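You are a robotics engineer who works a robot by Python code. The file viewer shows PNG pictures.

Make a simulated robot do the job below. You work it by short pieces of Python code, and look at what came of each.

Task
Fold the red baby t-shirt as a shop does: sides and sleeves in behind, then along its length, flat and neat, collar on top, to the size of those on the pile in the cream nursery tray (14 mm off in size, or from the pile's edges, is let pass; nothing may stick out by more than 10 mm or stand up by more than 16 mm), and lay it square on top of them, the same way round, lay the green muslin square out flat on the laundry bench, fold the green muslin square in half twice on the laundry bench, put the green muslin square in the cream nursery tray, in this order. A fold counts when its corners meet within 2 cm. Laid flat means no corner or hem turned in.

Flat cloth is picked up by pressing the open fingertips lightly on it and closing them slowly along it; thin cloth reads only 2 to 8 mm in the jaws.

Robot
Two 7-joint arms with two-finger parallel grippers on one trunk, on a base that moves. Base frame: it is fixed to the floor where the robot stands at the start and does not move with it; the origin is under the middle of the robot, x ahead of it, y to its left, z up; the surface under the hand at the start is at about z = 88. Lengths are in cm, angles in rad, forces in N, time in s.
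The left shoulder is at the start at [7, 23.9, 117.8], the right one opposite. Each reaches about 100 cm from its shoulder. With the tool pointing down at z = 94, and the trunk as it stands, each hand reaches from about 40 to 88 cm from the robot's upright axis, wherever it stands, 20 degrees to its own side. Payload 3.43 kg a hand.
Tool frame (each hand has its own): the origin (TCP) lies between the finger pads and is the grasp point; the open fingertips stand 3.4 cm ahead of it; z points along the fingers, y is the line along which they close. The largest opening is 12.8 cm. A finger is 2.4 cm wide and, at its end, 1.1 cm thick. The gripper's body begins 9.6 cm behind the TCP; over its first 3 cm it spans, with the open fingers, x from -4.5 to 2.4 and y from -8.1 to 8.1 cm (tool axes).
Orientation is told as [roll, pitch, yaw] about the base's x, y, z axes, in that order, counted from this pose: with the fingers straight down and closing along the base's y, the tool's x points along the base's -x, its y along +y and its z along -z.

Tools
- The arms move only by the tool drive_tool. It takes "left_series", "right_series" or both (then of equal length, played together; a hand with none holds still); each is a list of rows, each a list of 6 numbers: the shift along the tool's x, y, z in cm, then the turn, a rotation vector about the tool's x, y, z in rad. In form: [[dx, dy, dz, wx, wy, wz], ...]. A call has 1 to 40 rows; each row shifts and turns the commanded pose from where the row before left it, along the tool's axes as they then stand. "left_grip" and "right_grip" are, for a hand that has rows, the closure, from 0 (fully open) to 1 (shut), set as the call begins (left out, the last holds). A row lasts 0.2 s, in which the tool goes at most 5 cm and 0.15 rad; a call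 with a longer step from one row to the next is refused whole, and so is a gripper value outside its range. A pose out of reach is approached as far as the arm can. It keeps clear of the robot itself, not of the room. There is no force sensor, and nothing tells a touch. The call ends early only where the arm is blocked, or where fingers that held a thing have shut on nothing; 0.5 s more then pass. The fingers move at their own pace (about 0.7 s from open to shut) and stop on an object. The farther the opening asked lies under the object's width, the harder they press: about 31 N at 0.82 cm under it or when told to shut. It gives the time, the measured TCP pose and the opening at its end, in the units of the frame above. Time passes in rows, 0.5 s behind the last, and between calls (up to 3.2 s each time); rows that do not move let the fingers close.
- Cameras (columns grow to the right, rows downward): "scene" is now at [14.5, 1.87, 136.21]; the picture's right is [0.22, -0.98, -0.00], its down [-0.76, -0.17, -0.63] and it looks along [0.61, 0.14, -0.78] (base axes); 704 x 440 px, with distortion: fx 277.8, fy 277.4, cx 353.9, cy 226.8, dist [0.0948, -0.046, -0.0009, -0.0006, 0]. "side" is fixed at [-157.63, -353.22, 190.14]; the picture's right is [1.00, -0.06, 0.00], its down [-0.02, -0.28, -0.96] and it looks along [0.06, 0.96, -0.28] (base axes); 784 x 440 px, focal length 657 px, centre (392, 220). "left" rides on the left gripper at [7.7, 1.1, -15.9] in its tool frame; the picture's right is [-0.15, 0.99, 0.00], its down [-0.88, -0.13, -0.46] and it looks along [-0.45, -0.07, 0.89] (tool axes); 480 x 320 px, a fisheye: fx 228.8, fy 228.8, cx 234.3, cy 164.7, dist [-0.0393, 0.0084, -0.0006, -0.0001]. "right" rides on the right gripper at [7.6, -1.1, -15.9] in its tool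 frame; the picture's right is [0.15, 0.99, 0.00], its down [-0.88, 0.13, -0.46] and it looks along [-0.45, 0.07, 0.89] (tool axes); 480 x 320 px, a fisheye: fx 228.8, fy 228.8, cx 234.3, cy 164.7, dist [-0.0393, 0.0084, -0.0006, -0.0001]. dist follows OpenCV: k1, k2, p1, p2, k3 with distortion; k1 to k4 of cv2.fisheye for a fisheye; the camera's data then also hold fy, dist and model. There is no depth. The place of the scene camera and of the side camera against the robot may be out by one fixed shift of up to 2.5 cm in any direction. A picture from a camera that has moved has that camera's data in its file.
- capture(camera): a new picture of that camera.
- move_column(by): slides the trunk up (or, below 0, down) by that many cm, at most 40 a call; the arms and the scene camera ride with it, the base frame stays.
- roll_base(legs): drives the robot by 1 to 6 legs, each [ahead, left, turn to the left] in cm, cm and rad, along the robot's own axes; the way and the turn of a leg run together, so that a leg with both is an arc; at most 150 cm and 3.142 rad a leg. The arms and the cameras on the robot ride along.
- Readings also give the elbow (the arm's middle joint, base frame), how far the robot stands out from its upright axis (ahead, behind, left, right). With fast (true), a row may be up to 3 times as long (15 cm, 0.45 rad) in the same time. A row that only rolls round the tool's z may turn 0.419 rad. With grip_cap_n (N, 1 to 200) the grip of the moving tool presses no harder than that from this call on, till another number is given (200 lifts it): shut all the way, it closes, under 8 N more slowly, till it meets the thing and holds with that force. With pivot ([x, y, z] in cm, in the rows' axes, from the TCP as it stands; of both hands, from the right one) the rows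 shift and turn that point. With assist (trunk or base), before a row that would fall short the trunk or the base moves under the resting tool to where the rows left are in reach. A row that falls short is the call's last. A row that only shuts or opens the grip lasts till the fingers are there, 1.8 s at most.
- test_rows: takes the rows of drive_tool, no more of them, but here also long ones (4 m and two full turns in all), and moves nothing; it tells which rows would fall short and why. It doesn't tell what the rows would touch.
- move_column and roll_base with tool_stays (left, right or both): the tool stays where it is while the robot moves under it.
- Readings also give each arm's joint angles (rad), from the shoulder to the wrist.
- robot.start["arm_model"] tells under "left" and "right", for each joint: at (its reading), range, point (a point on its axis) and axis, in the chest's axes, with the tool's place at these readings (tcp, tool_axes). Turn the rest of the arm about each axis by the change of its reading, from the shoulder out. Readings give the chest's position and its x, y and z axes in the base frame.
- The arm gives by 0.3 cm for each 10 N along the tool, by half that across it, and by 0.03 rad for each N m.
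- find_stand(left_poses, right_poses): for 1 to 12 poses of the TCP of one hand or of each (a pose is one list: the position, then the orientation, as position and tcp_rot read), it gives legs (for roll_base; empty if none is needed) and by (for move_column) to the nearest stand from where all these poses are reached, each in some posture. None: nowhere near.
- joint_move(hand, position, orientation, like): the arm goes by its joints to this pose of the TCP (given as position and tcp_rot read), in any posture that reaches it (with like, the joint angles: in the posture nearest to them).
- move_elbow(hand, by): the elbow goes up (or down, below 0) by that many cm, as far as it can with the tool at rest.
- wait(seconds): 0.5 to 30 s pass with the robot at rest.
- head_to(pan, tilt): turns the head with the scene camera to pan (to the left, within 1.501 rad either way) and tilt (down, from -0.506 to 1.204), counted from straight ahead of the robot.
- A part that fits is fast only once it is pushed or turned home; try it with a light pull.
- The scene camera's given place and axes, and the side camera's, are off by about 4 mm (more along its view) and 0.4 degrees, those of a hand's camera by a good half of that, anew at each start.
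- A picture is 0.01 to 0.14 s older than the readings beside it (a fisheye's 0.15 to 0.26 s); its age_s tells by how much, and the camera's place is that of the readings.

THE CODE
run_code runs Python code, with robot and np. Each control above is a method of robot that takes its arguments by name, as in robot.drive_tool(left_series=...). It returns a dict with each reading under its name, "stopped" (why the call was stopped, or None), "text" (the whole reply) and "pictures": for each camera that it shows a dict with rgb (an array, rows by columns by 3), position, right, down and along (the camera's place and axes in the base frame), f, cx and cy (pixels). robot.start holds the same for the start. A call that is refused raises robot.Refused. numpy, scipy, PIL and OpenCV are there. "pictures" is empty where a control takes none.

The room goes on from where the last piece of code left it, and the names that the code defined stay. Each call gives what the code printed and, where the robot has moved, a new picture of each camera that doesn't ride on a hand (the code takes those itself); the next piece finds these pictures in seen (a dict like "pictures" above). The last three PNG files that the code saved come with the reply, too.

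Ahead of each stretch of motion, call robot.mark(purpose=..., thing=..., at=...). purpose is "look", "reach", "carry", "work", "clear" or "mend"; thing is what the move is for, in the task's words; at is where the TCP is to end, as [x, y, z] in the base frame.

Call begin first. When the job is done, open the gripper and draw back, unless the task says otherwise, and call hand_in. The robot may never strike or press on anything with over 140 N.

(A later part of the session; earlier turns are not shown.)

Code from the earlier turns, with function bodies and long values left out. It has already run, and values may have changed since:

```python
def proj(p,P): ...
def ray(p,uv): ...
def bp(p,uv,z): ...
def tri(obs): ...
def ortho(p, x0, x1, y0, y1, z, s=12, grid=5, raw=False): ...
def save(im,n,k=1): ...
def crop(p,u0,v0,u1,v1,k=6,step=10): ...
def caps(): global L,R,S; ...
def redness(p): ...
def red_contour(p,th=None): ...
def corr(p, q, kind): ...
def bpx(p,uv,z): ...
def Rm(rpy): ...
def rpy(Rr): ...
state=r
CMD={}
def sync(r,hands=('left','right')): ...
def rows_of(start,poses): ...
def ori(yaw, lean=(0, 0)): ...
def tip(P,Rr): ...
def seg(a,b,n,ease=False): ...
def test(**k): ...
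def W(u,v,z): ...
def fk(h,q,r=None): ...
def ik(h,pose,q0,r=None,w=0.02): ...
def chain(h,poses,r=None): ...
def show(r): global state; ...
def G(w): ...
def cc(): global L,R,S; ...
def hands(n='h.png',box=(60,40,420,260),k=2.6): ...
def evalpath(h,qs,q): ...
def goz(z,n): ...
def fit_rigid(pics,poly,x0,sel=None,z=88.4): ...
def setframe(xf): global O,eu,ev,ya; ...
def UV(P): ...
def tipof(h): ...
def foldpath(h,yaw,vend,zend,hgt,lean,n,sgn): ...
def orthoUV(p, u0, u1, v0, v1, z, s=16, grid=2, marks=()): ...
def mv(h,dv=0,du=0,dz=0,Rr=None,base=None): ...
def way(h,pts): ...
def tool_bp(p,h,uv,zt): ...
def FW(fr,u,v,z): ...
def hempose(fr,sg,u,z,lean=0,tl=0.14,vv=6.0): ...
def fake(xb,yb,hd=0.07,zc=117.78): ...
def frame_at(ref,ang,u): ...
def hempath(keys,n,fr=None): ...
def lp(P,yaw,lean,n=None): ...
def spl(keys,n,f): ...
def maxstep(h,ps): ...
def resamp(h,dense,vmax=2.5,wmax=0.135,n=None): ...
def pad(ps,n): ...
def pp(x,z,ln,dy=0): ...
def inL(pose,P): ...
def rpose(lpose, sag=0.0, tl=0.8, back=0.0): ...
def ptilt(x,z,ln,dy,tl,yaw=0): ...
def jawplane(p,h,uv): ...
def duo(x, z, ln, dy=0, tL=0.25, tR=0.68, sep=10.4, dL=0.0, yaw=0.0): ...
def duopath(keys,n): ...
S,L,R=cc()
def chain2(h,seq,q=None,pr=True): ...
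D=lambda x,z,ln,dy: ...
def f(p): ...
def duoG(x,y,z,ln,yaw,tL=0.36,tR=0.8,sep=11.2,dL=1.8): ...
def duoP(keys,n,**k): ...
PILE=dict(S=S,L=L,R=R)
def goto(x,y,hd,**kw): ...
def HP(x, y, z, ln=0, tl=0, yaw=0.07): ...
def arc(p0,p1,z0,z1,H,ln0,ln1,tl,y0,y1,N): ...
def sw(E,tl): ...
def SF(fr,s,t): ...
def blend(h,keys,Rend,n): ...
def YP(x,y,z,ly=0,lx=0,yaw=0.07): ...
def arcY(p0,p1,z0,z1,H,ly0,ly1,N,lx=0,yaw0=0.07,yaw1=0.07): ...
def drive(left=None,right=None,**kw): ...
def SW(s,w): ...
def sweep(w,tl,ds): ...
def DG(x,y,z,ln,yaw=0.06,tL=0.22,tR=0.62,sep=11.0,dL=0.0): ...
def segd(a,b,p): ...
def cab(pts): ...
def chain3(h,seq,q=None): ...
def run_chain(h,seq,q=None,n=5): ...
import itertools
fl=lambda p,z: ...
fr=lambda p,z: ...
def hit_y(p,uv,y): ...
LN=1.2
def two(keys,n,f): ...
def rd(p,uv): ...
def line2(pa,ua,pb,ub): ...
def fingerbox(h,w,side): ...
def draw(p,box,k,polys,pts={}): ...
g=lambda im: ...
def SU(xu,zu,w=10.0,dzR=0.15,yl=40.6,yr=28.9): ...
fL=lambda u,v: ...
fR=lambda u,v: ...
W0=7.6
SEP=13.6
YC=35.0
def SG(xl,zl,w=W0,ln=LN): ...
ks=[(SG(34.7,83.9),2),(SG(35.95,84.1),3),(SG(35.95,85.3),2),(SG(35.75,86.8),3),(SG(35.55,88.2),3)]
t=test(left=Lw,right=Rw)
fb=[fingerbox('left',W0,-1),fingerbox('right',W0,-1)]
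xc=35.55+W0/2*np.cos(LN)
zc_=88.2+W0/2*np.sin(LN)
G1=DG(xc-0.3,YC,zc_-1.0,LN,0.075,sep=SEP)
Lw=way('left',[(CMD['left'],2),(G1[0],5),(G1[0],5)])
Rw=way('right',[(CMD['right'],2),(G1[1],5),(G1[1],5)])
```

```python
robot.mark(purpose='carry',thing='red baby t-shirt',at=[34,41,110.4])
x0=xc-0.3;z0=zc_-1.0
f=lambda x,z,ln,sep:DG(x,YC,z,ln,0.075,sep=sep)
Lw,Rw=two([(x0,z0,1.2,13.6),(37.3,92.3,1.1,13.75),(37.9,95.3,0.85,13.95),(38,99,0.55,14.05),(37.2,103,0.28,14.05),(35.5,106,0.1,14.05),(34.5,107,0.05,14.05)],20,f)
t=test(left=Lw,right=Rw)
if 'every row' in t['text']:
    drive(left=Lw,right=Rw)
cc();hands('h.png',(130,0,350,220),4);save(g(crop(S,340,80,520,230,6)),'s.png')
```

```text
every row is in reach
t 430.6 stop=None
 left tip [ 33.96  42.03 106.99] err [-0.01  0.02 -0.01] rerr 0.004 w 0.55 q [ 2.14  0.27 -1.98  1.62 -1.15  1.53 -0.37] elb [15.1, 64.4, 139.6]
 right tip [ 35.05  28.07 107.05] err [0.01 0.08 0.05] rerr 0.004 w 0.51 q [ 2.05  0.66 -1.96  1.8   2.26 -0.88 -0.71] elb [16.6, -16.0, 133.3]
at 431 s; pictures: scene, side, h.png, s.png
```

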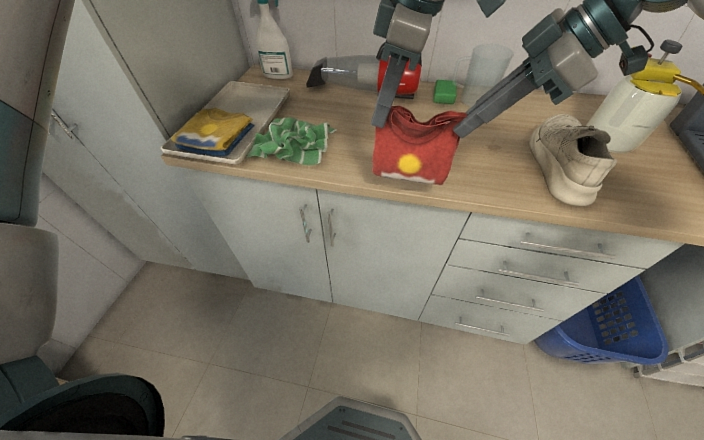

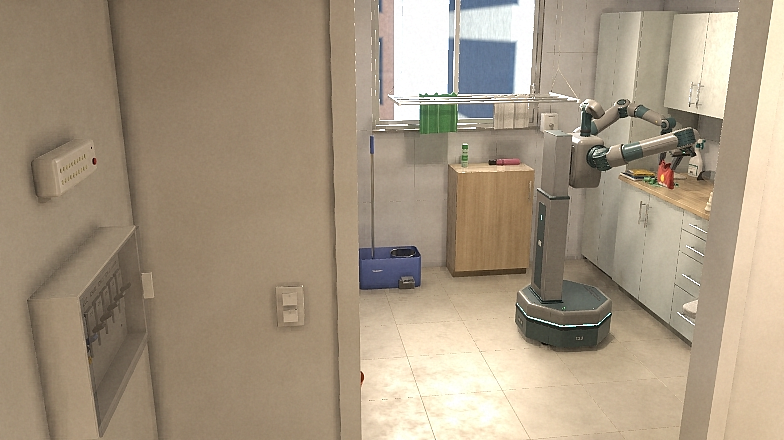

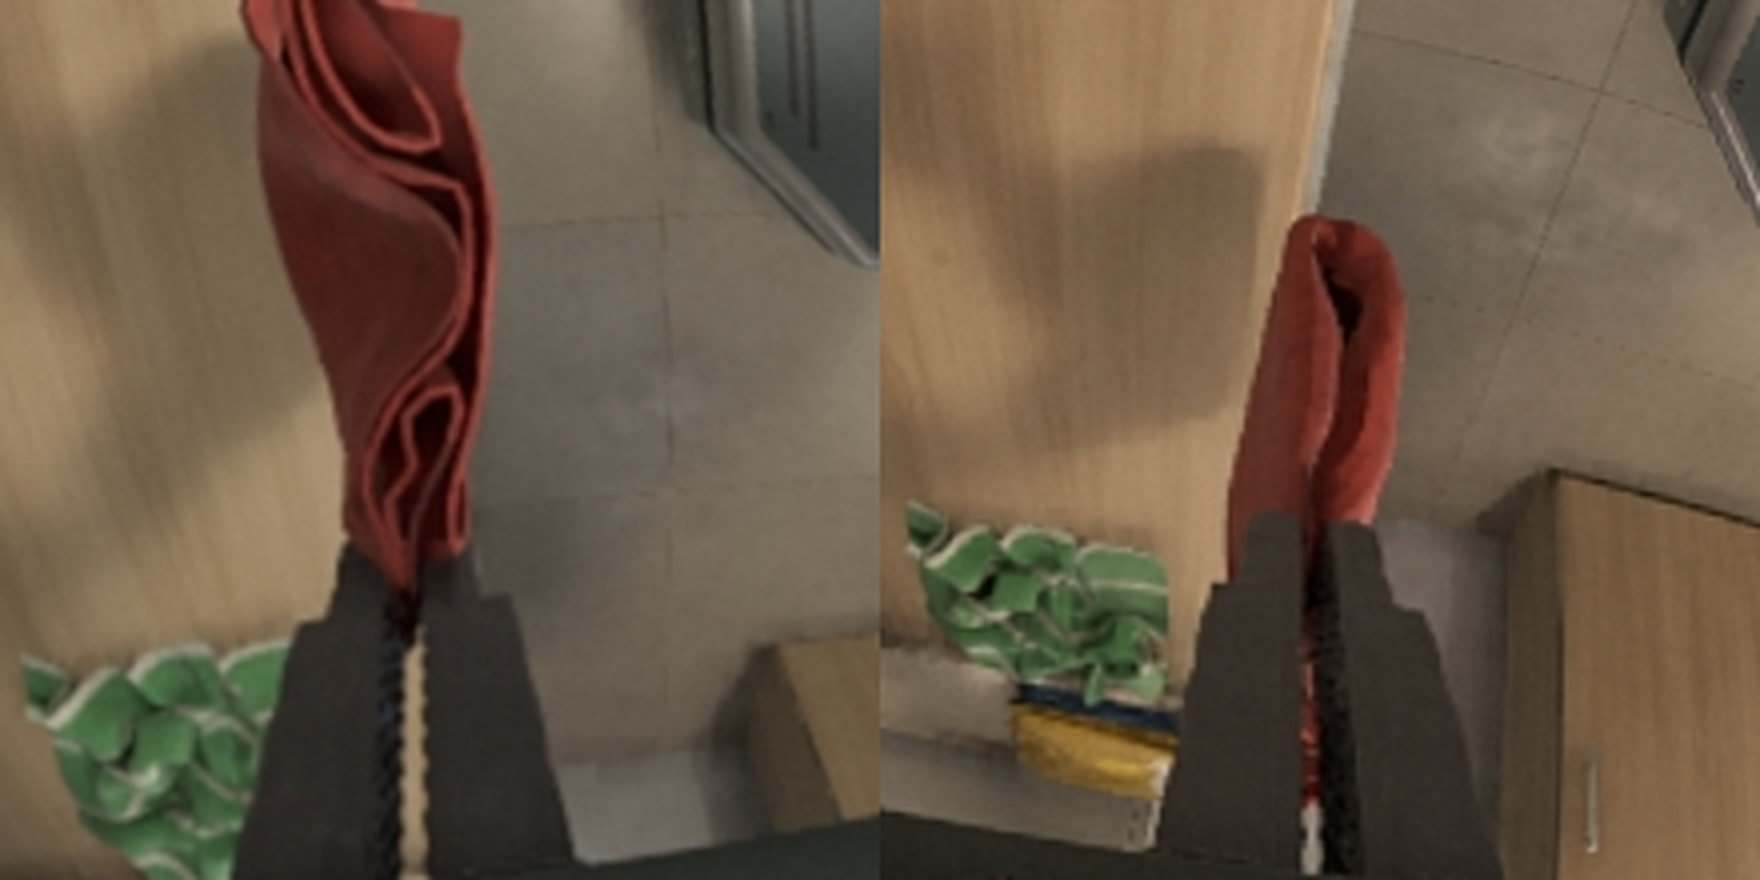

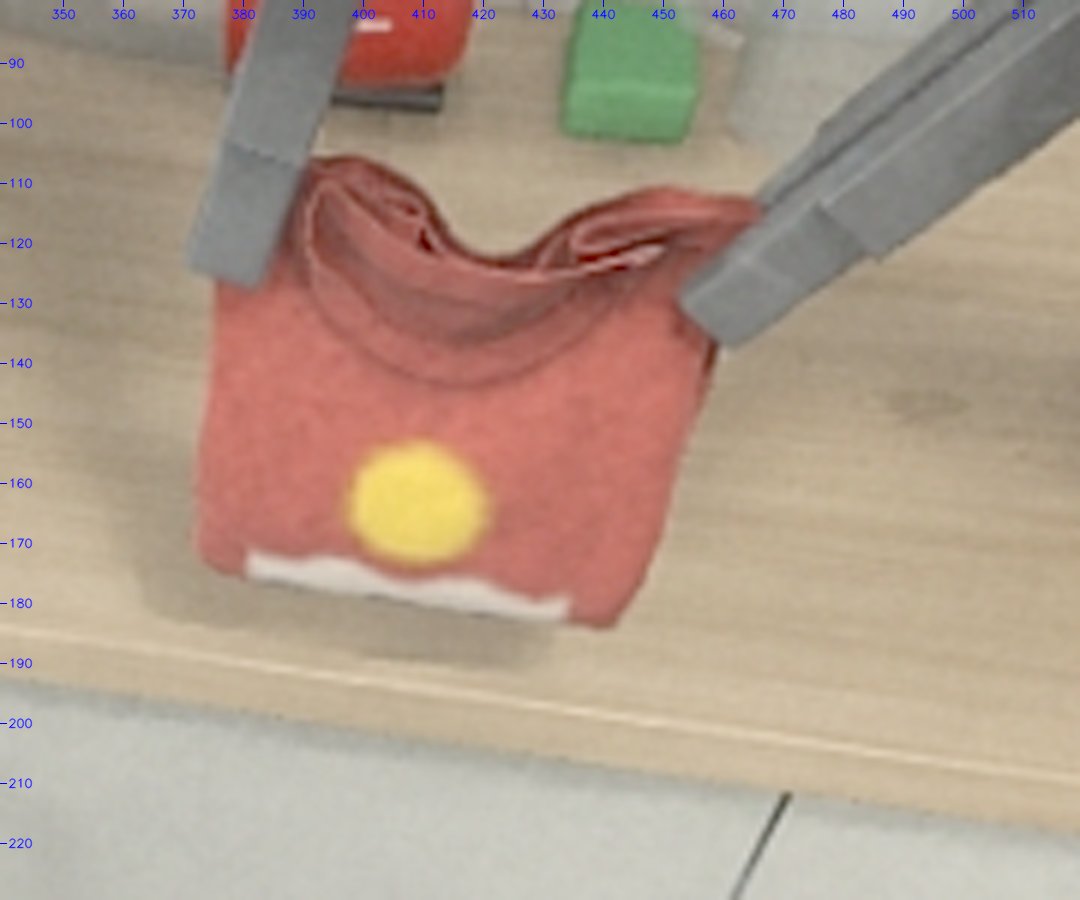

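```python
def hit_pl(p,uv,x0,y0=35,hd=.075):
    d=rd(p,uv);o=np.array(p['position']);n=np.array([np.cos(hd),np.sin(hd),0]);return o+d*((np.array([x0,y0,0])-o)@n)/(d@n)
for nm,uv in dict(bl=(374,175),br=(441,184),ml=(372,160),mr=(450,165),tl=(375,127),tr=(459,137),cl=(393,110),cr=(449,121),sun=(409,163)).items():
    print(nm,[np.round(hit_pl(S,uv,x),1) for x in (33.5,34.5,35.5)])
fR=lambda u,v:(130+(u-880)/4-.5,v/4-.5)
print('br',tri([(S,(441,184)),(R,fR(1330,218))]))
HANG=dict(S=S,L=L,R=R)
b1=(-25.72,29.12,.069,117.8)
def DGk(x,y,z,ln,yaw=0.06): return DG(x,y,z,ln,yaw,sep=14.05)
res=[]
for xb,yb,hd in itertools.product((-2,2),(26,30,34),(0.35,0.45,0.55)):
    b=(xb,yb,hd,117.8);row=[]
    for i,h in enumerate(('left','right')):
        seq=[(CMD[h],b1),(DGk(30,87.8,107,.05)[i],b),(DGk(40,88.5,99.5,-.25)[i],b),(DGk(48,89,94.5,-.55)[i],b),(DGk(51,89.2,97,-.55)[i],b)]
        o=run_chain(h,seq,None,4)[1:]
        row.append((max(x[1] for x in o),min(cab(x[2]) for x in o),o[-1][2][3],max(abs(x[0][5]) for x in o),o[-1][0][3]))
    print(b,'L err %.2f cab %.1f'%row[0][:2],np.round(row[0][2]),'j6 %.2f j4 %.2f'%row[0][3:],'| R err %.2f'%row[1][0],np.round(row[1][2]),'j6 %.2f'%row[1][3])
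```

```text
bl [array([33. , 41.7, 95.2]), array([34. , 41.9, 94.3]), array([35. , 42. , 93.5])]
br [array([34. , 27.7, 95.3]), array([35.1, 27.6, 94.4]), array([36.1, 27.5, 93.6])]
ml [array([33. , 42.3, 99. ]), array([33.9, 42.5, 98.3]), array([34.9, 42.7, 97.5])]
mr [array([ 34.1,  27.3, 100.3]), array([35.1, 27.1, 99.5]), array([36.1, 27. , 98.8])]
tl [array([ 33. ,  42.2, 106.4]), array([ 33.9,  42.4, 105.8]), array([ 34.9,  42.6, 105.2])]
tr [array([ 34.1,  27.4, 106.3]), array([ 35.1,  27.3, 105.7]), array([ 36.1,  27.2, 105.1])]
cl [array([ 33.2,  39.3, 109.9]), array([ 34.2,  39.4, 109.4]), array([ 35.2,  39.6, 108.8])]
cr [array([ 33.9,  29.8, 109. ]), array([ 34.9,  29.8, 108.5]), array([ 35.9,  29.7, 107.9])]
sun [array([33.5, 34.9, 99.5]), array([34.5, 35. , 98.7]), array([35.5, 35. , 98. ])]
br (array([36.23, 27.63, 93.62]), [array([-0.6, -0.8]), array([ 1.2, -1.1])])
(-2, 26, 0.35, 117.8) L err 1.66 cab 9.6 [ 33.  73. 119.] j6 1.89 j4 0.17 | R err 2.12 [ 43.  37. 116.] j6 1.21
(-2, 26, 0.45, 117.8) L err 3.19 cab 10.0 [ 31.  72. 119.] j6 1.87 j4 0.17 | R err 0.37 [ 42.  41. 117.] j6 1.32
(-2, 26, 0.55, 117.8) L err 4.77 cab 10.0 [ 29.  71. 119.] j6 1.82 j4 0.17 | R err 0.00 [ 49.  37. 119.] j6 1.11
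(-2, 30, 0.35, 117.8) L err 0.35 cab 8.0 [ 34.  75. 119.] j6 1.94 j4 0.17 | R err 0.01 [ 43.  41. 117.] j6 1.34
(-2, 30, 0.45, 117.8) L err 1.93 cab 8.7 [ 32.  74. 119.] j6 1.92 j4 0.17 | R err 0.00 [ 49.  37. 119.] j6 1.11
(-2, 30, 0.55, 117.8) L err 3.54 cab 9.5 [ 30.  73. 119.] j6 1.89 j4 0.17 | R err 0.00 [ 53.  35. 120.] j6 1.00
(-2, 34, 0.35, 117.8) L err 0.00 cab 6.4 [ 32.  82. 123.] j6 1.93 j4 0.54 | R err 0.00 [ 49.  37. 119.] j6 1.11
(-2, 34, 0.45, 117.8) L err 0.75 cab 7.1 [ 33.  76. 119.] j6 1.96 j4 0.17 | R err 0.00 [ 53.  36. 120.] j6 1.01
(-2, 34, 0.55, 117.8) L err 2.40 cab 7.9 [ 31.  76. 119.] j6 1.94 j4 0.17 | R err 0.00 [ 55.  35. 122.] j6 0.92
(2, 26, 0.35, 117.8) L err 0.00 cab 8.9 [ 34.  78. 122.] j6 1.90 j4 0.49 | R err 0.71 [ 47.  37. 117.] j6 1.20
(2, 26, 0.45, 117.8) L err 0.89 cab 9.5 [ 35.  73. 119.] j6 1.90 j4 0.17 | R err 0.00 [ 51.  36. 118.] j6 1.10
(2, 26, 0.55, 117.8) L err 2.48 cab 10.0 [ 33.  72. 119.] j6 1.89 j4 0.17 | R err 0.00 [ 55.  35. 121.] j6 0.96
(2, 30, 0.35, 117.8) L err 0.00 cab 7.3 [ 32.  83. 124.] j6 1.89 j4 0.74 | R err 0.00 [ 51.  36. 118.] j6 1.09
(2, 30, 0.45, 117.8) L err 0.00 cab 7.9 [ 33.  79. 122.] j6 1.92 j4 0.44 | R err 0.00 [ 55.  35. 121.] j6 0.96
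(2, 30, 0.55, 117.8) L err 1.17 cab 8.7 [ 33.  74. 119.] j6 1.92 j4 0.17 | R err 0.00 [ 58.  35. 122.] j6 0.87
(2, 34, 0.35, 117.8) L err 0.00 cab 5.7 [ 32.  87. 126.] j6 1.89 j4 0.89 | R err 0.00 [ 54.  35. 121.] j6 0.97
(2, 34, 0.45, 117.8) L err 0.00 cab 6.4 [ 32.  84. 124.] j6 1.91 j4 0.69 | R err 0.00 [ 57.  35. 122.] j6 0.89
(2, 34, 0.55, 117.8) L err 0.00 cab 7.1 [ 34.  78. 120.] j6 1.96 j4 0.26 | R err 0.00 [ 60.  34. 123.] j6 0.81
at 431 s; pictures: none, as the robot has not moved
```

```python
bT=np.array([2,28,0.4]);bN=np.array(state['robot x, y, heading'])
R2=lambda a:np.array([[np.cos(a),-np.sin(a)],[np.sin(a),np.cos(a)]])
pT=np.array([28.5,85.5]);pN=bN[:2]+R2(bN[2]-bT[2])@(pT-bT[:2]);yawN=0.06+bN[2]-bT[2];print(pN,yawN)
s=np.linspace(0,1,19)[1:];s=s*s*(3-2*s)*0.7+0.3*s
ps=[DGk(34.5+(pN[0]-34.5)*t,35+(pN[1]-35)*t,107,0.05,0.075+(yawN-0.075)*t) for t in s]
Lw=[a for a,b in ps];Rw=[b for a,b in ps]
t=test(left=Lw,right=Rw)
if 'every row' in t['text']:
    robot.mark(purpose='carry',thing='red baby t-shirt',at=[28,92,110.4])
    drive(left=Lw,right=Rw)
    for h in ('left','right'):
        rr=fake(*bT);print(h,np.round(fk(h,np.array(state[h+'_joint angles']),rr)[2][[1,3,5]]))
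```

```text
[18.038 74.887] -0.271
every row is in reach
t 436.7 stop=None
 left tip [ 19.9   81.76 106.99] err [-0.01  0.1  -0.01] rerr 0.006 w 0.55 q [ 2.4   1.27 -2.1   2.05 -1.48  1.74 -1.2 ] elb [-11.3, 94.2, 128.3]
 right tip [ 16.17  68.2  106.93] err [ 0.02  0.08 -0.07] rerr 0.003 w 0.49 q [ 1.84 -0.22 -1.51  1.7   1.37 -1.1   0.79] elb [21.4, 20.9, 129.3]
left [[ -1.  53. 118.]
 [ -6.  94. 128.]
 [ 27.  86. 134.]]
right [[ 18.   9. 118.]
 [ 49.  36. 129.]
 [ 29.  62. 129.]]
at 437 s; pictures: scene, side
```

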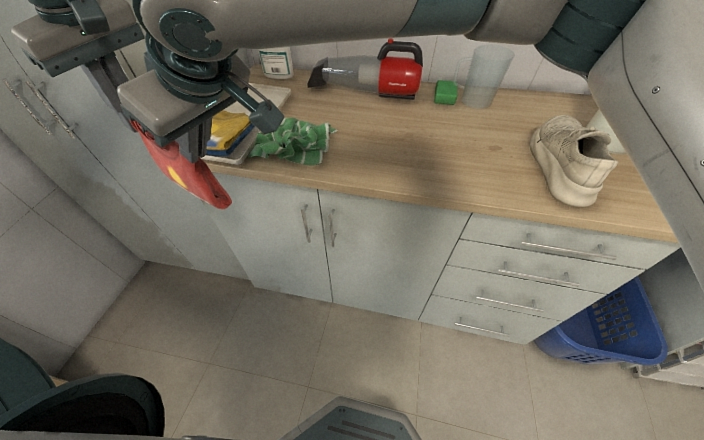

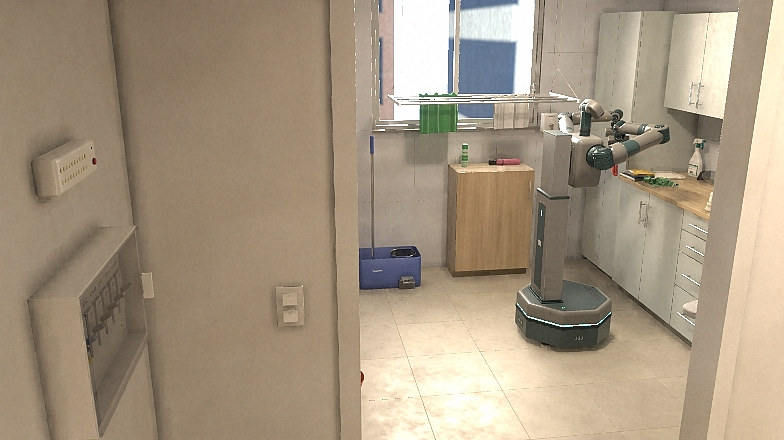

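```python
r=goto(*bT)
cc();hands('h.png',(0,0,480,320),1.9);save(S['rgb'],'s.png',2)
```

```text
t 439.2 stop=None
 left tip [ 27.61  92.44 106.94] err [0. 0. 0.] rerr 0.000 w 0.55 q [ 2.4   1.27 -2.1   2.05 -1.48  1.74 -1.2 ] elb [-6.0, 94.11, 128.2]
 right tip [ 28.46  78.4  106.95] err [0. 0. 0.] rerr 0.000 w 0.49 q [ 1.85 -0.22 -1.51  1.7   1.37 -1.1   0.79] elb [48.6, 35.4, 129.4]
[1.47, 28.11, 0.397]
at 440 s; pictures: scene, side, h.png, s.png
```

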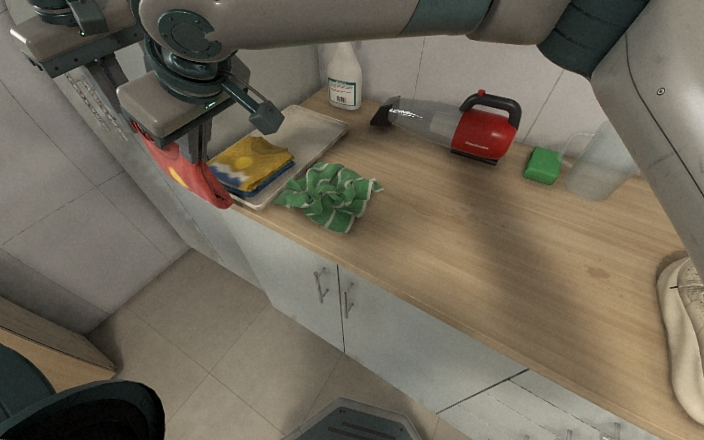

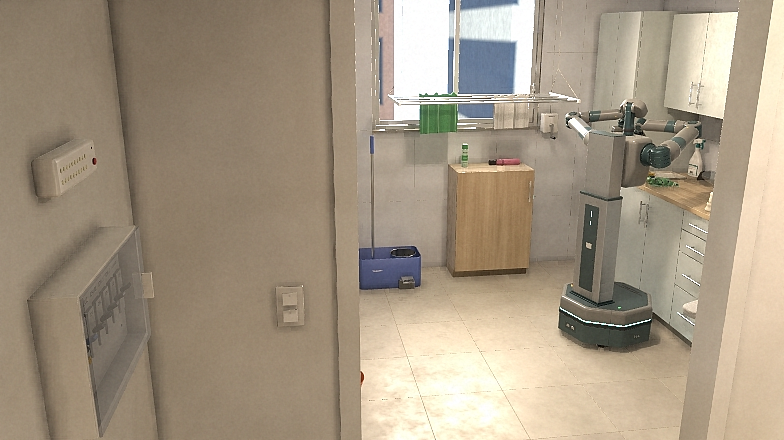

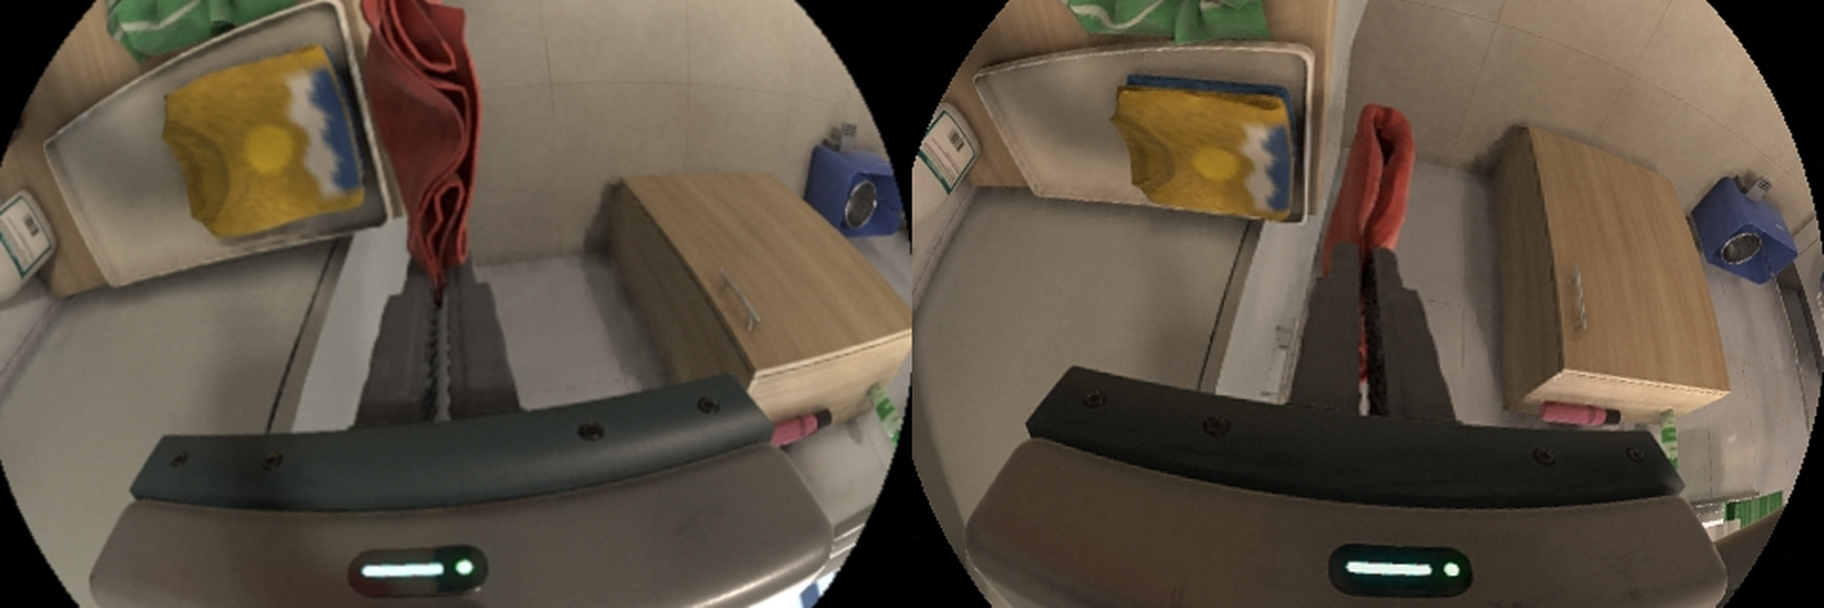

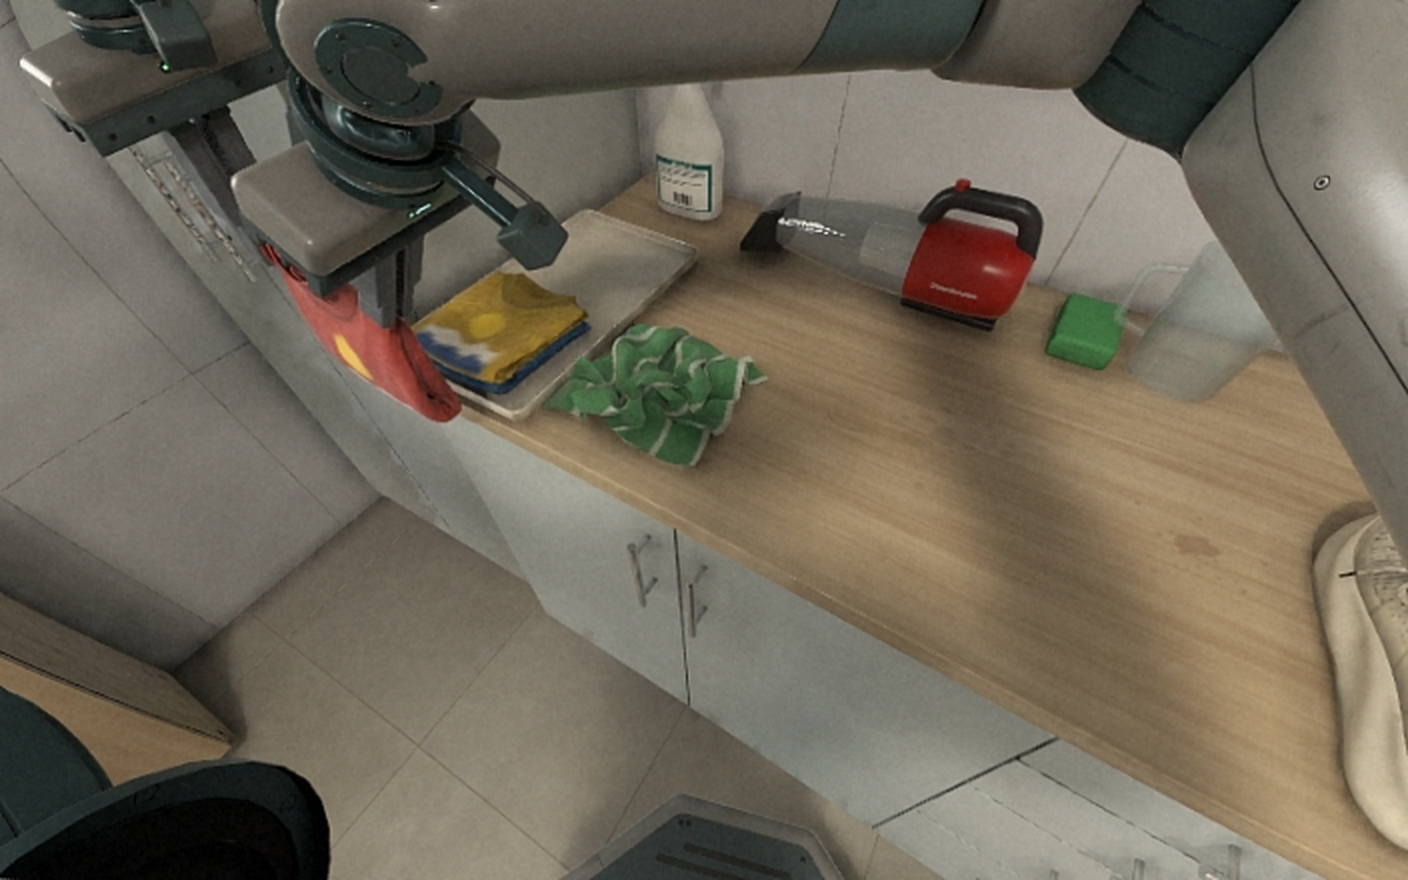

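```python
PILE2=dict(S=S,L=L,R=R)
save(np.hstack([ortho(L,30,58,76,102,92.3,24,2),ortho(R,30,58,76,102,92.3,24,2),ortho(S,30,58,76,102,92.3,24,2)]),'o.png')
save(np.hstack([ortho(PILE[k],30,58,76,102,92.3,24,2) for k in 'LRS']),'o2.png')
print({k:np.round(PILE[k]['position']) for k in 'LRS'},{k:np.round(PILE2[k]['position']) for k in 'LRS'})
```

```text
{'L': array([ 16.,  54., 125.]), 'R': array([ 24.,  39., 120.]), 'S': array([-12.,  53., 135.])} {'L': array([ 26.,  81., 124.]), 'R': array([ 30.,  61., 118.]), 'S': array([ 13.,  36., 135.])}
at 440 s; pictures: o.png, o2.png
```

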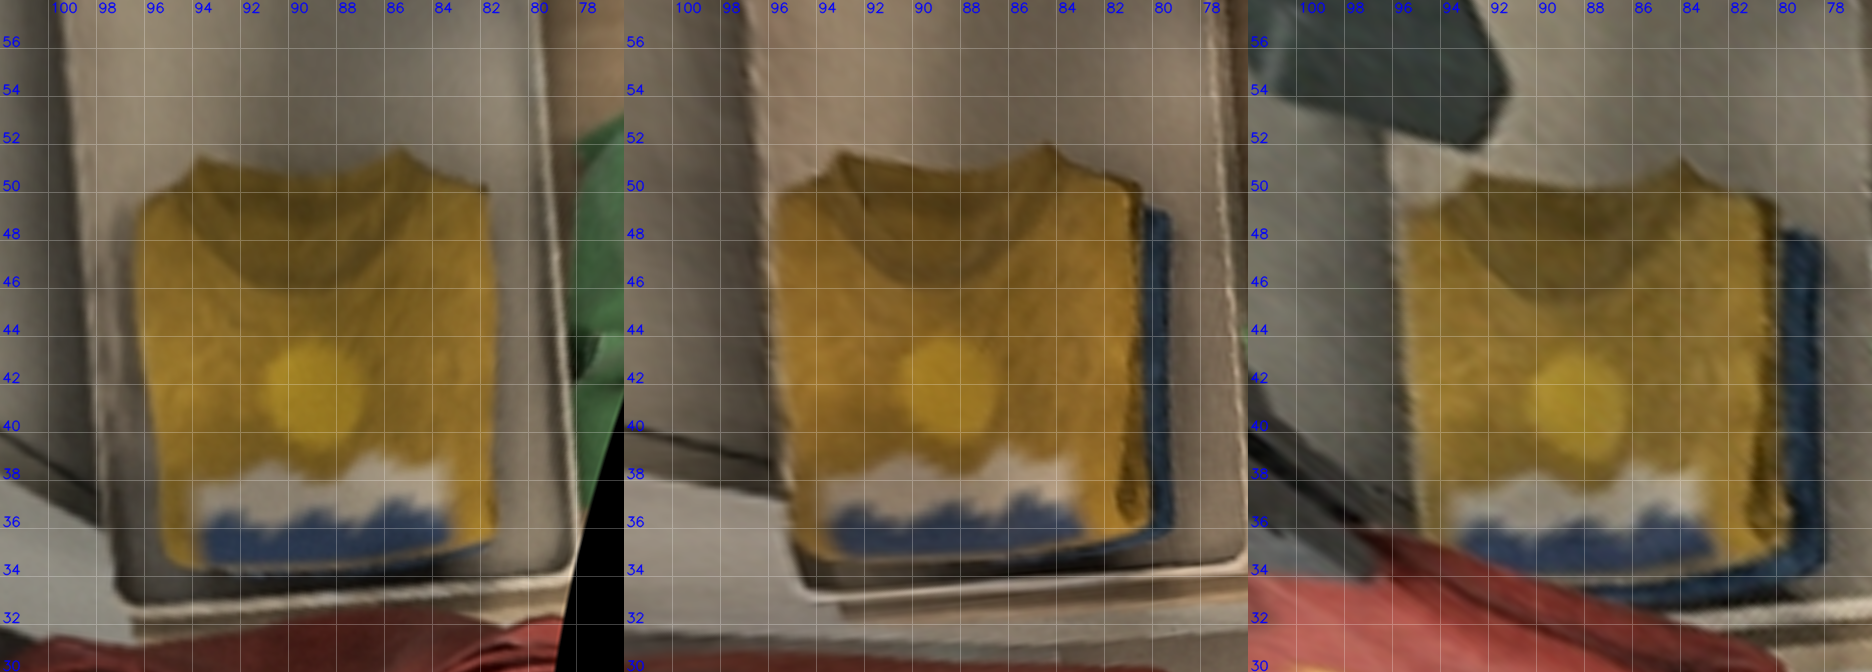

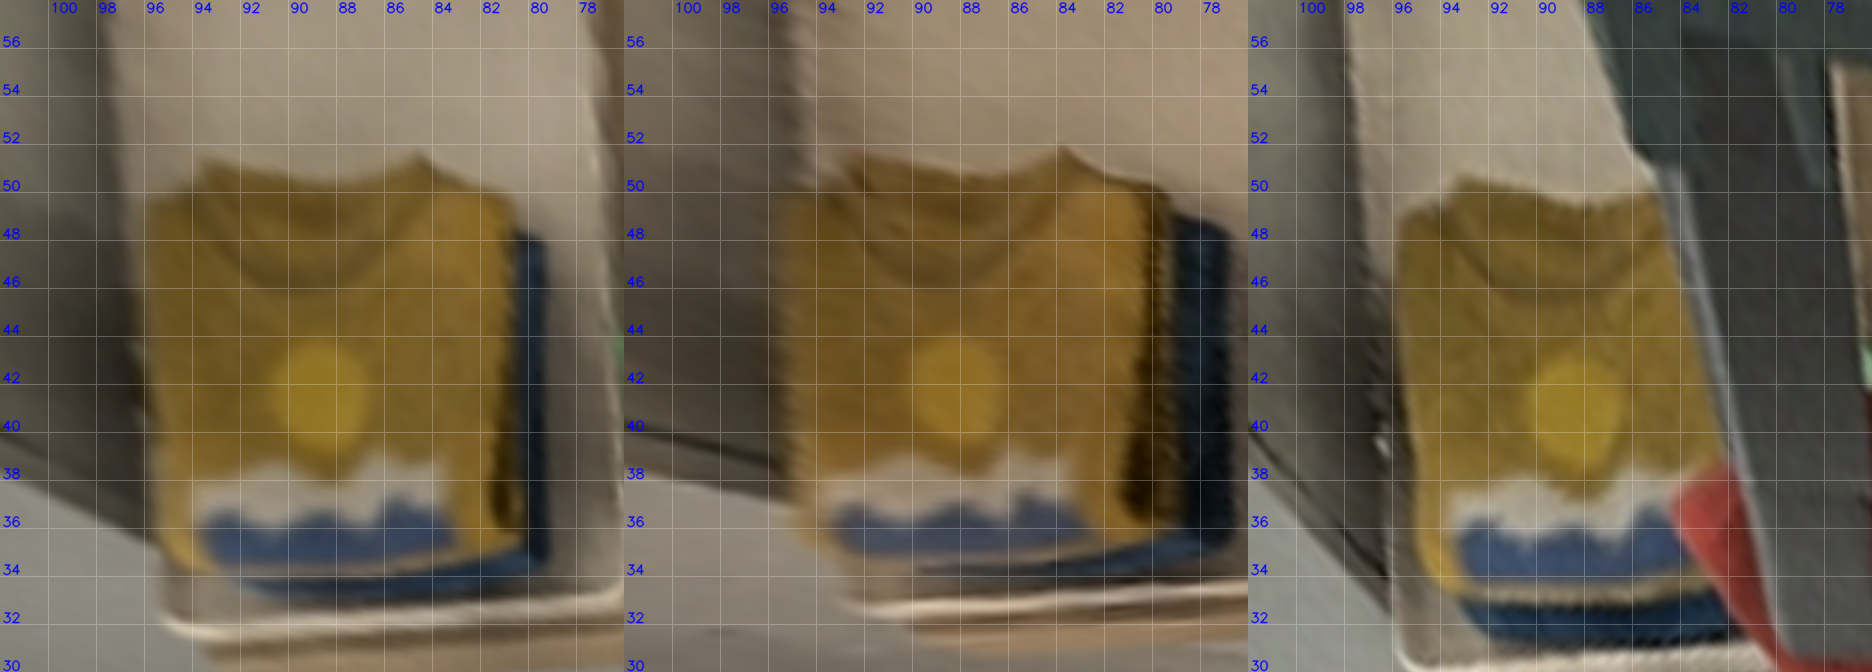

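```python
def o2w(u,v,i,x1=58,y1=102,s=24,W=624,z=92.3): return np.array([x1-v/s,y1-(u-i*W)/s,z])
F={'tipR':[(402,148),(1048,144),(1685,158),(418,153),(1063,146),None],
   'tipL':[(200,157),(840,151),(1468,170),(203,159),(846,152),(1460,175)],
   'sun':[(312,397),(950,391),(1579,407),(318,399),(958,394),(1573,409)],
   'peak':[(398,500),(1035,493),(1658,505),(402,499),(1030,492),(1650,503)],
   'shR':[(488,188),(1138,185),(1775,203),(512,197),(1166,188),None]}
V=[PILE2['L'],PILE2['R'],PILE2['S'],PILE['L'],PILE['R'],PILE['S']]
for k,l in F.items():
    ob=[(V[i],tuple(proj(V[i],o2w(*uv,i%3)))) for i,uv in enumerate(l) if uv]
    P,res_=tri(ob);P2,_=tri(ob[:2]);print(k,np.round(P,2),np.round(P2,2),np.round(np.array(res_),1).tolist())
# cabinet edge
save(g(crop(L,120,90,230,240,6)),'l.png');save(g(crop(R,120,90,230,240,6)),'r.png')
```

```text
tipR [52.86 85.44 91.11] [52.98 85.44 91.01] [[-0.2, 0.2], [0.6, 0.2], [0.1, -1.2], [-0.1, -0.8], [0.7, -0.3]]
tipL [52.11 94.06 91.51] [52.35 94.08 91.36] [[0.0, 0.4], [1.1, 0.5], [0.9, -1.1], [-0.1, -1.1], [0.9, -0.1], [-0.1, -0.6]]
sun [41.84 89.18 91.62] [41.97 89.23 91.47] [[-0.3, 0.0], [0.9, 0.3], [0.7, -1.0], [-0.0, -0.9], [0.6, -0.0], [-0.4, -0.3]]
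peak [37.45 85.49 91.9 ] [37.56 85.55 91.51] [[-0.9, 0.2], [0.7, 1.3], [0.6, -0.8], [-0.0, -0.5], [0.9, -0.3], [0.1, 0.2]]
shR [51.38 81.77 90.71] [51.42 81.72 90.75] [[0.0, 0.3], [0.6, 0.0], [1.0, -1.1], [0.0, -0.6], [1.0, 0.3]]
at 440 s; pictures: l.png, r.png
```

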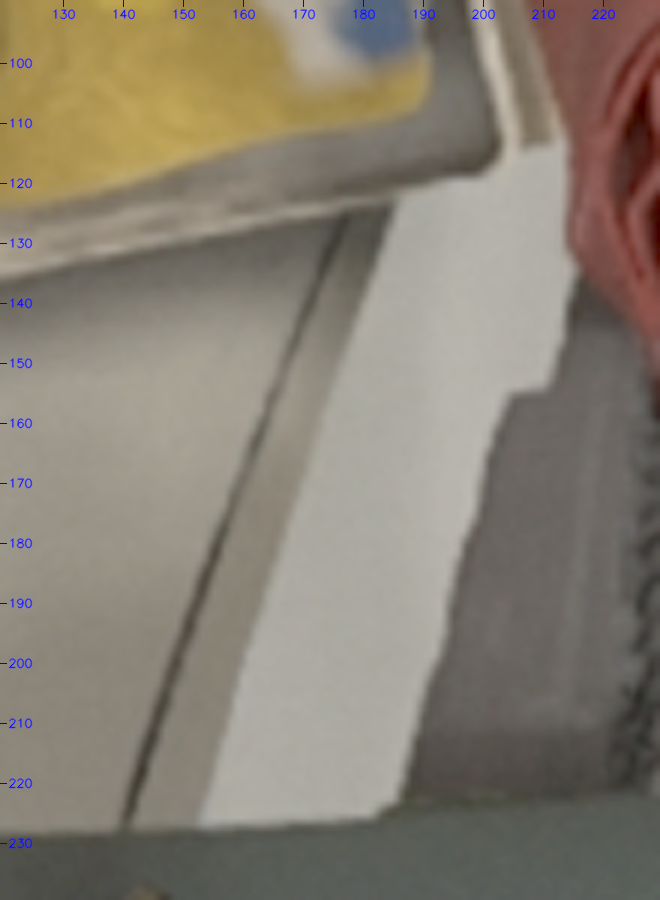

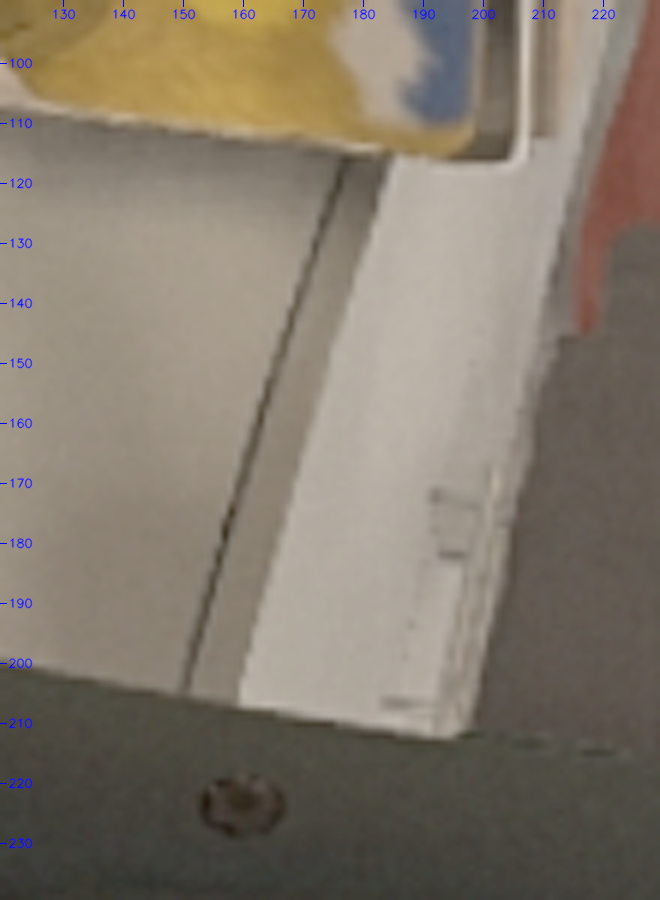

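```python
na=np.cross(rd(L,(186,123)),rd(L,(153,227)));nb=np.cross(rd(R,(184,115)),rd(R,(159,207)))
for z in (90,110): print('corner',np.round(np.linalg.solve(np.array([na,nb,[0,0,1]]),[na@L['position'],nb@R['position'],z]),1))
for p,uvs in ((L,[(186,123),(153,227)]),(R,[(184,115),(159,207)])):
    for uv in uvs: d=rd(p,uv);print(np.round(p['position'],1),round(d[0]/d[1],3),np.round(hit_y(p,uv,99.5),1))
yP=lambda x:89.25+0.075*(x-42.5)
fP=lambda x,z,ln:DG(x,yP(x),z,ln,0.07,sep=14.05)
keys=[(33.3,105.9,0.0),(37.3,104.0,-0.15),(41.5,101,-0.32),(45,97.5,-0.47),(47,95.2,-0.55),(47.9,94,-.55),(50.4,94.2,-.55),(51.5,98,-.5)]
b=(*state['robot x, y, heading'],117.8)
for i,h in enumerate(('left','right')):
    o=run_chain(h,[(CMD[h],b)]+[(fP(*k)[i],b) for k in keys],None,3)
    for q,e_,p in o: print(h[0],np.round(q,2),round(e_,2),np.round(p[3]),np.round(p[5]),'%.1f'%cab(p))
t=test(left=[fP(*k)[0] for k in keys],right=[fP(*k)[1] for k in keys])
```

```text
corner [ 39.  103.3  90. ]
corner [ 38.4 102.5 110. ]
[ 26.1  80.5 124.1] 0.567 [36.9 99.5 89. ]
[ 26.1  80.5 124.1] 0.558 [ 36.7  99.5 111.1]
[ 30.2  61.1 118.4] 0.21 [38.3 99.5 89. ]
[ 30.2  61.1 118.4] 0.198 [ 37.8  99.5 109.3]
l [ 2.39  1.26 -2.11  2.04 -1.48  1.73 -1.21] 0.0 [ -6.  94. 128.] [ 27.  86. 133.] 13.8
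l [ 2.28  1.13 -2.13  1.83 -1.48  1.67 -1.29] 0.0 [ -0.  94. 130.] [ 33.  90. 132.] 9.2
l [ 2.17  0.95 -2.15  1.62 -1.42  1.69 -1.36] 0.0 [  7.  93. 132.] [ 41.  90. 130.] 8.1
l [ 2.02  0.76 -2.17  1.35 -1.37  1.74 -1.47] 0.0 [ 16.  90. 131.] [ 50.  91. 126.] 8.7
l [ 1.88  0.57 -2.19  1.04 -1.34  1.8  -1.62] 0.0 [ 24.  86. 127.] [ 57.  91. 121.] 9.3
l [ 1.77  0.45 -2.2   0.8  -1.34  1.85 -1.74] 0.0 [ 29.  83. 124.] [ 61.  92. 118.] 9.3
l [ 1.74  0.42 -2.2   0.73 -1.34  1.84 -1.77] 0.0 [ 30.  82. 123.] [ 62.  92. 116.] 9.3
l [ 1.67  0.3  -2.2   0.44 -1.35  1.88 -1.93] 0.0 [ 33.  78. 120.] [ 64.  92. 117.] 9.3
l [ 1.72  0.3  -2.19  0.43 -1.34  1.89 -1.94] 0.0 [ 33.  78. 122.] [ 64.  92. 121.] 9.3
r [ 1.84 -0.22 -1.51  1.69  1.37 -1.1   0.78] 0.0 [ 49.  36. 129.] [ 28.  63. 129.] 36.6
r [ 1.77 -0.21 -1.51  1.5   1.45 -1.06  0.56] 0.0 [ 50.  36. 126.] [ 35.  66. 128.] 33.3
r [ 1.66 -0.16 -1.47  1.38  1.57 -1.04  0.38] 0.0 [ 52.  34. 122.] [ 42.  66. 126.] 33.3
r [ 1.54 -0.15 -1.41  1.2   1.71 -1.07  0.16] 0.0 [ 52.  34. 117.] [ 50.  67. 122.] 33.3
r [ 1.44 -0.17 -1.34  0.98  1.83 -1.13 -0.05] 0.0 [ 51.  34. 113.] [ 57.  67. 117.] 33.2
r [ 1.4  -0.21 -1.3   0.81  1.89 -1.19 -0.19] 0.0 [ 50.  35. 112.] [ 60.  68. 114.] 33.2
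r [ 1.38 -0.22 -1.3   0.75  1.9  -1.19 -0.24] 0.0 [ 50.  36. 111.] [ 61.  68. 113.] 33.2
r [ 1.41 -0.27 -1.27  0.57  1.93 -1.25 -0.36] 0.0 [ 49.  38. 112.] [ 63.  68. 113.] 33.2
r [ 1.47 -0.27 -1.27  0.57  1.92 -1.27 -0.34] 0.0 [ 49.  38. 115.] [ 64.  68. 117.] 33.2
every row is in reach
at 441 s; pictures: scene, side
```

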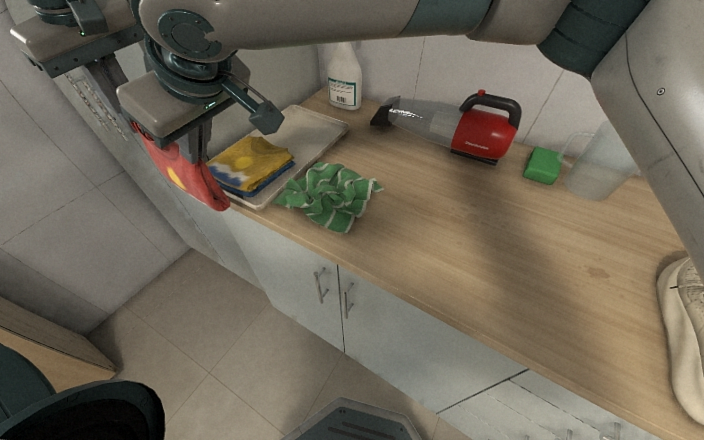

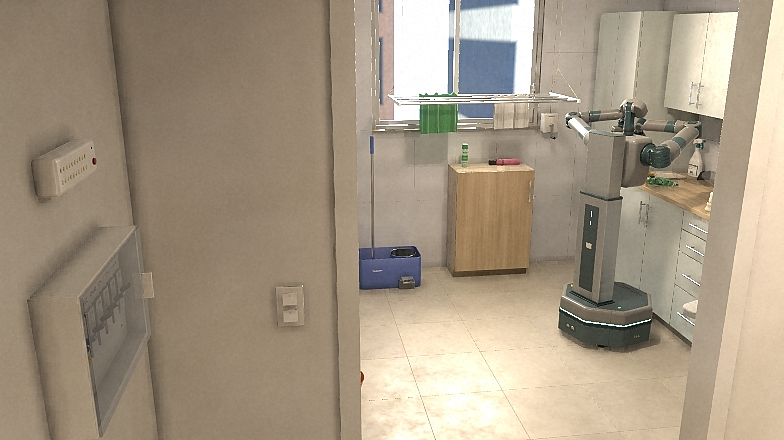

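```python
robot.mark(purpose='carry',thing='red baby t-shirt',at=[49,96,97])
def fQ(x,y,z,ln): return DG(x,y,z,ln,0.07,sep=14.05)
K=[(28.03,85.42,106.95,0.05),(30.6,87.9,106.8,0.03),(33.5,yP(33.5),105.9,-0.02)]+[(x,yP(x),z,ln) for x,z,ln in [(37.3,104.0,-0.15),(41.3,101,-0.32),(44.4,98,-0.45),(46.2,96.0,-0.52)]]
Lw,Rw=two(K,24,fQ)
drive(left=Lw,right=Rw)
cc();hands('h.png',(130,0,400,220),3.4);save(g(crop(S,170,90,320,230,7)),'s.png')
save(np.hstack([ortho(L,30,58,76,102,92.5,24,2),ortho(R,30,58,76,102,92.5,24,2),ortho(S,30,58,76,102,92.5,24,2)]),'o.png')
```

```text
t 445.9 stop=None
 left tip [45.71 96.5  96.01] err [-0.02 -0.04  0.02] rerr 0.007 w 0.55 q [ 1.83  0.52 -2.18  0.94 -1.35  1.83 -1.66] elb [26.0, 84.8, 125.9]
 right tip [46.67 82.54 96.  ] err [-0.02  0.03  0.01] rerr 0.005 w 0.49 q [ 1.41 -0.18 -1.31  0.9   1.85 -1.16 -0.12] elb [50.9, 34.4, 112.3]
at 446 s; pictures: scene, side, h.png, s.png, o.png
```

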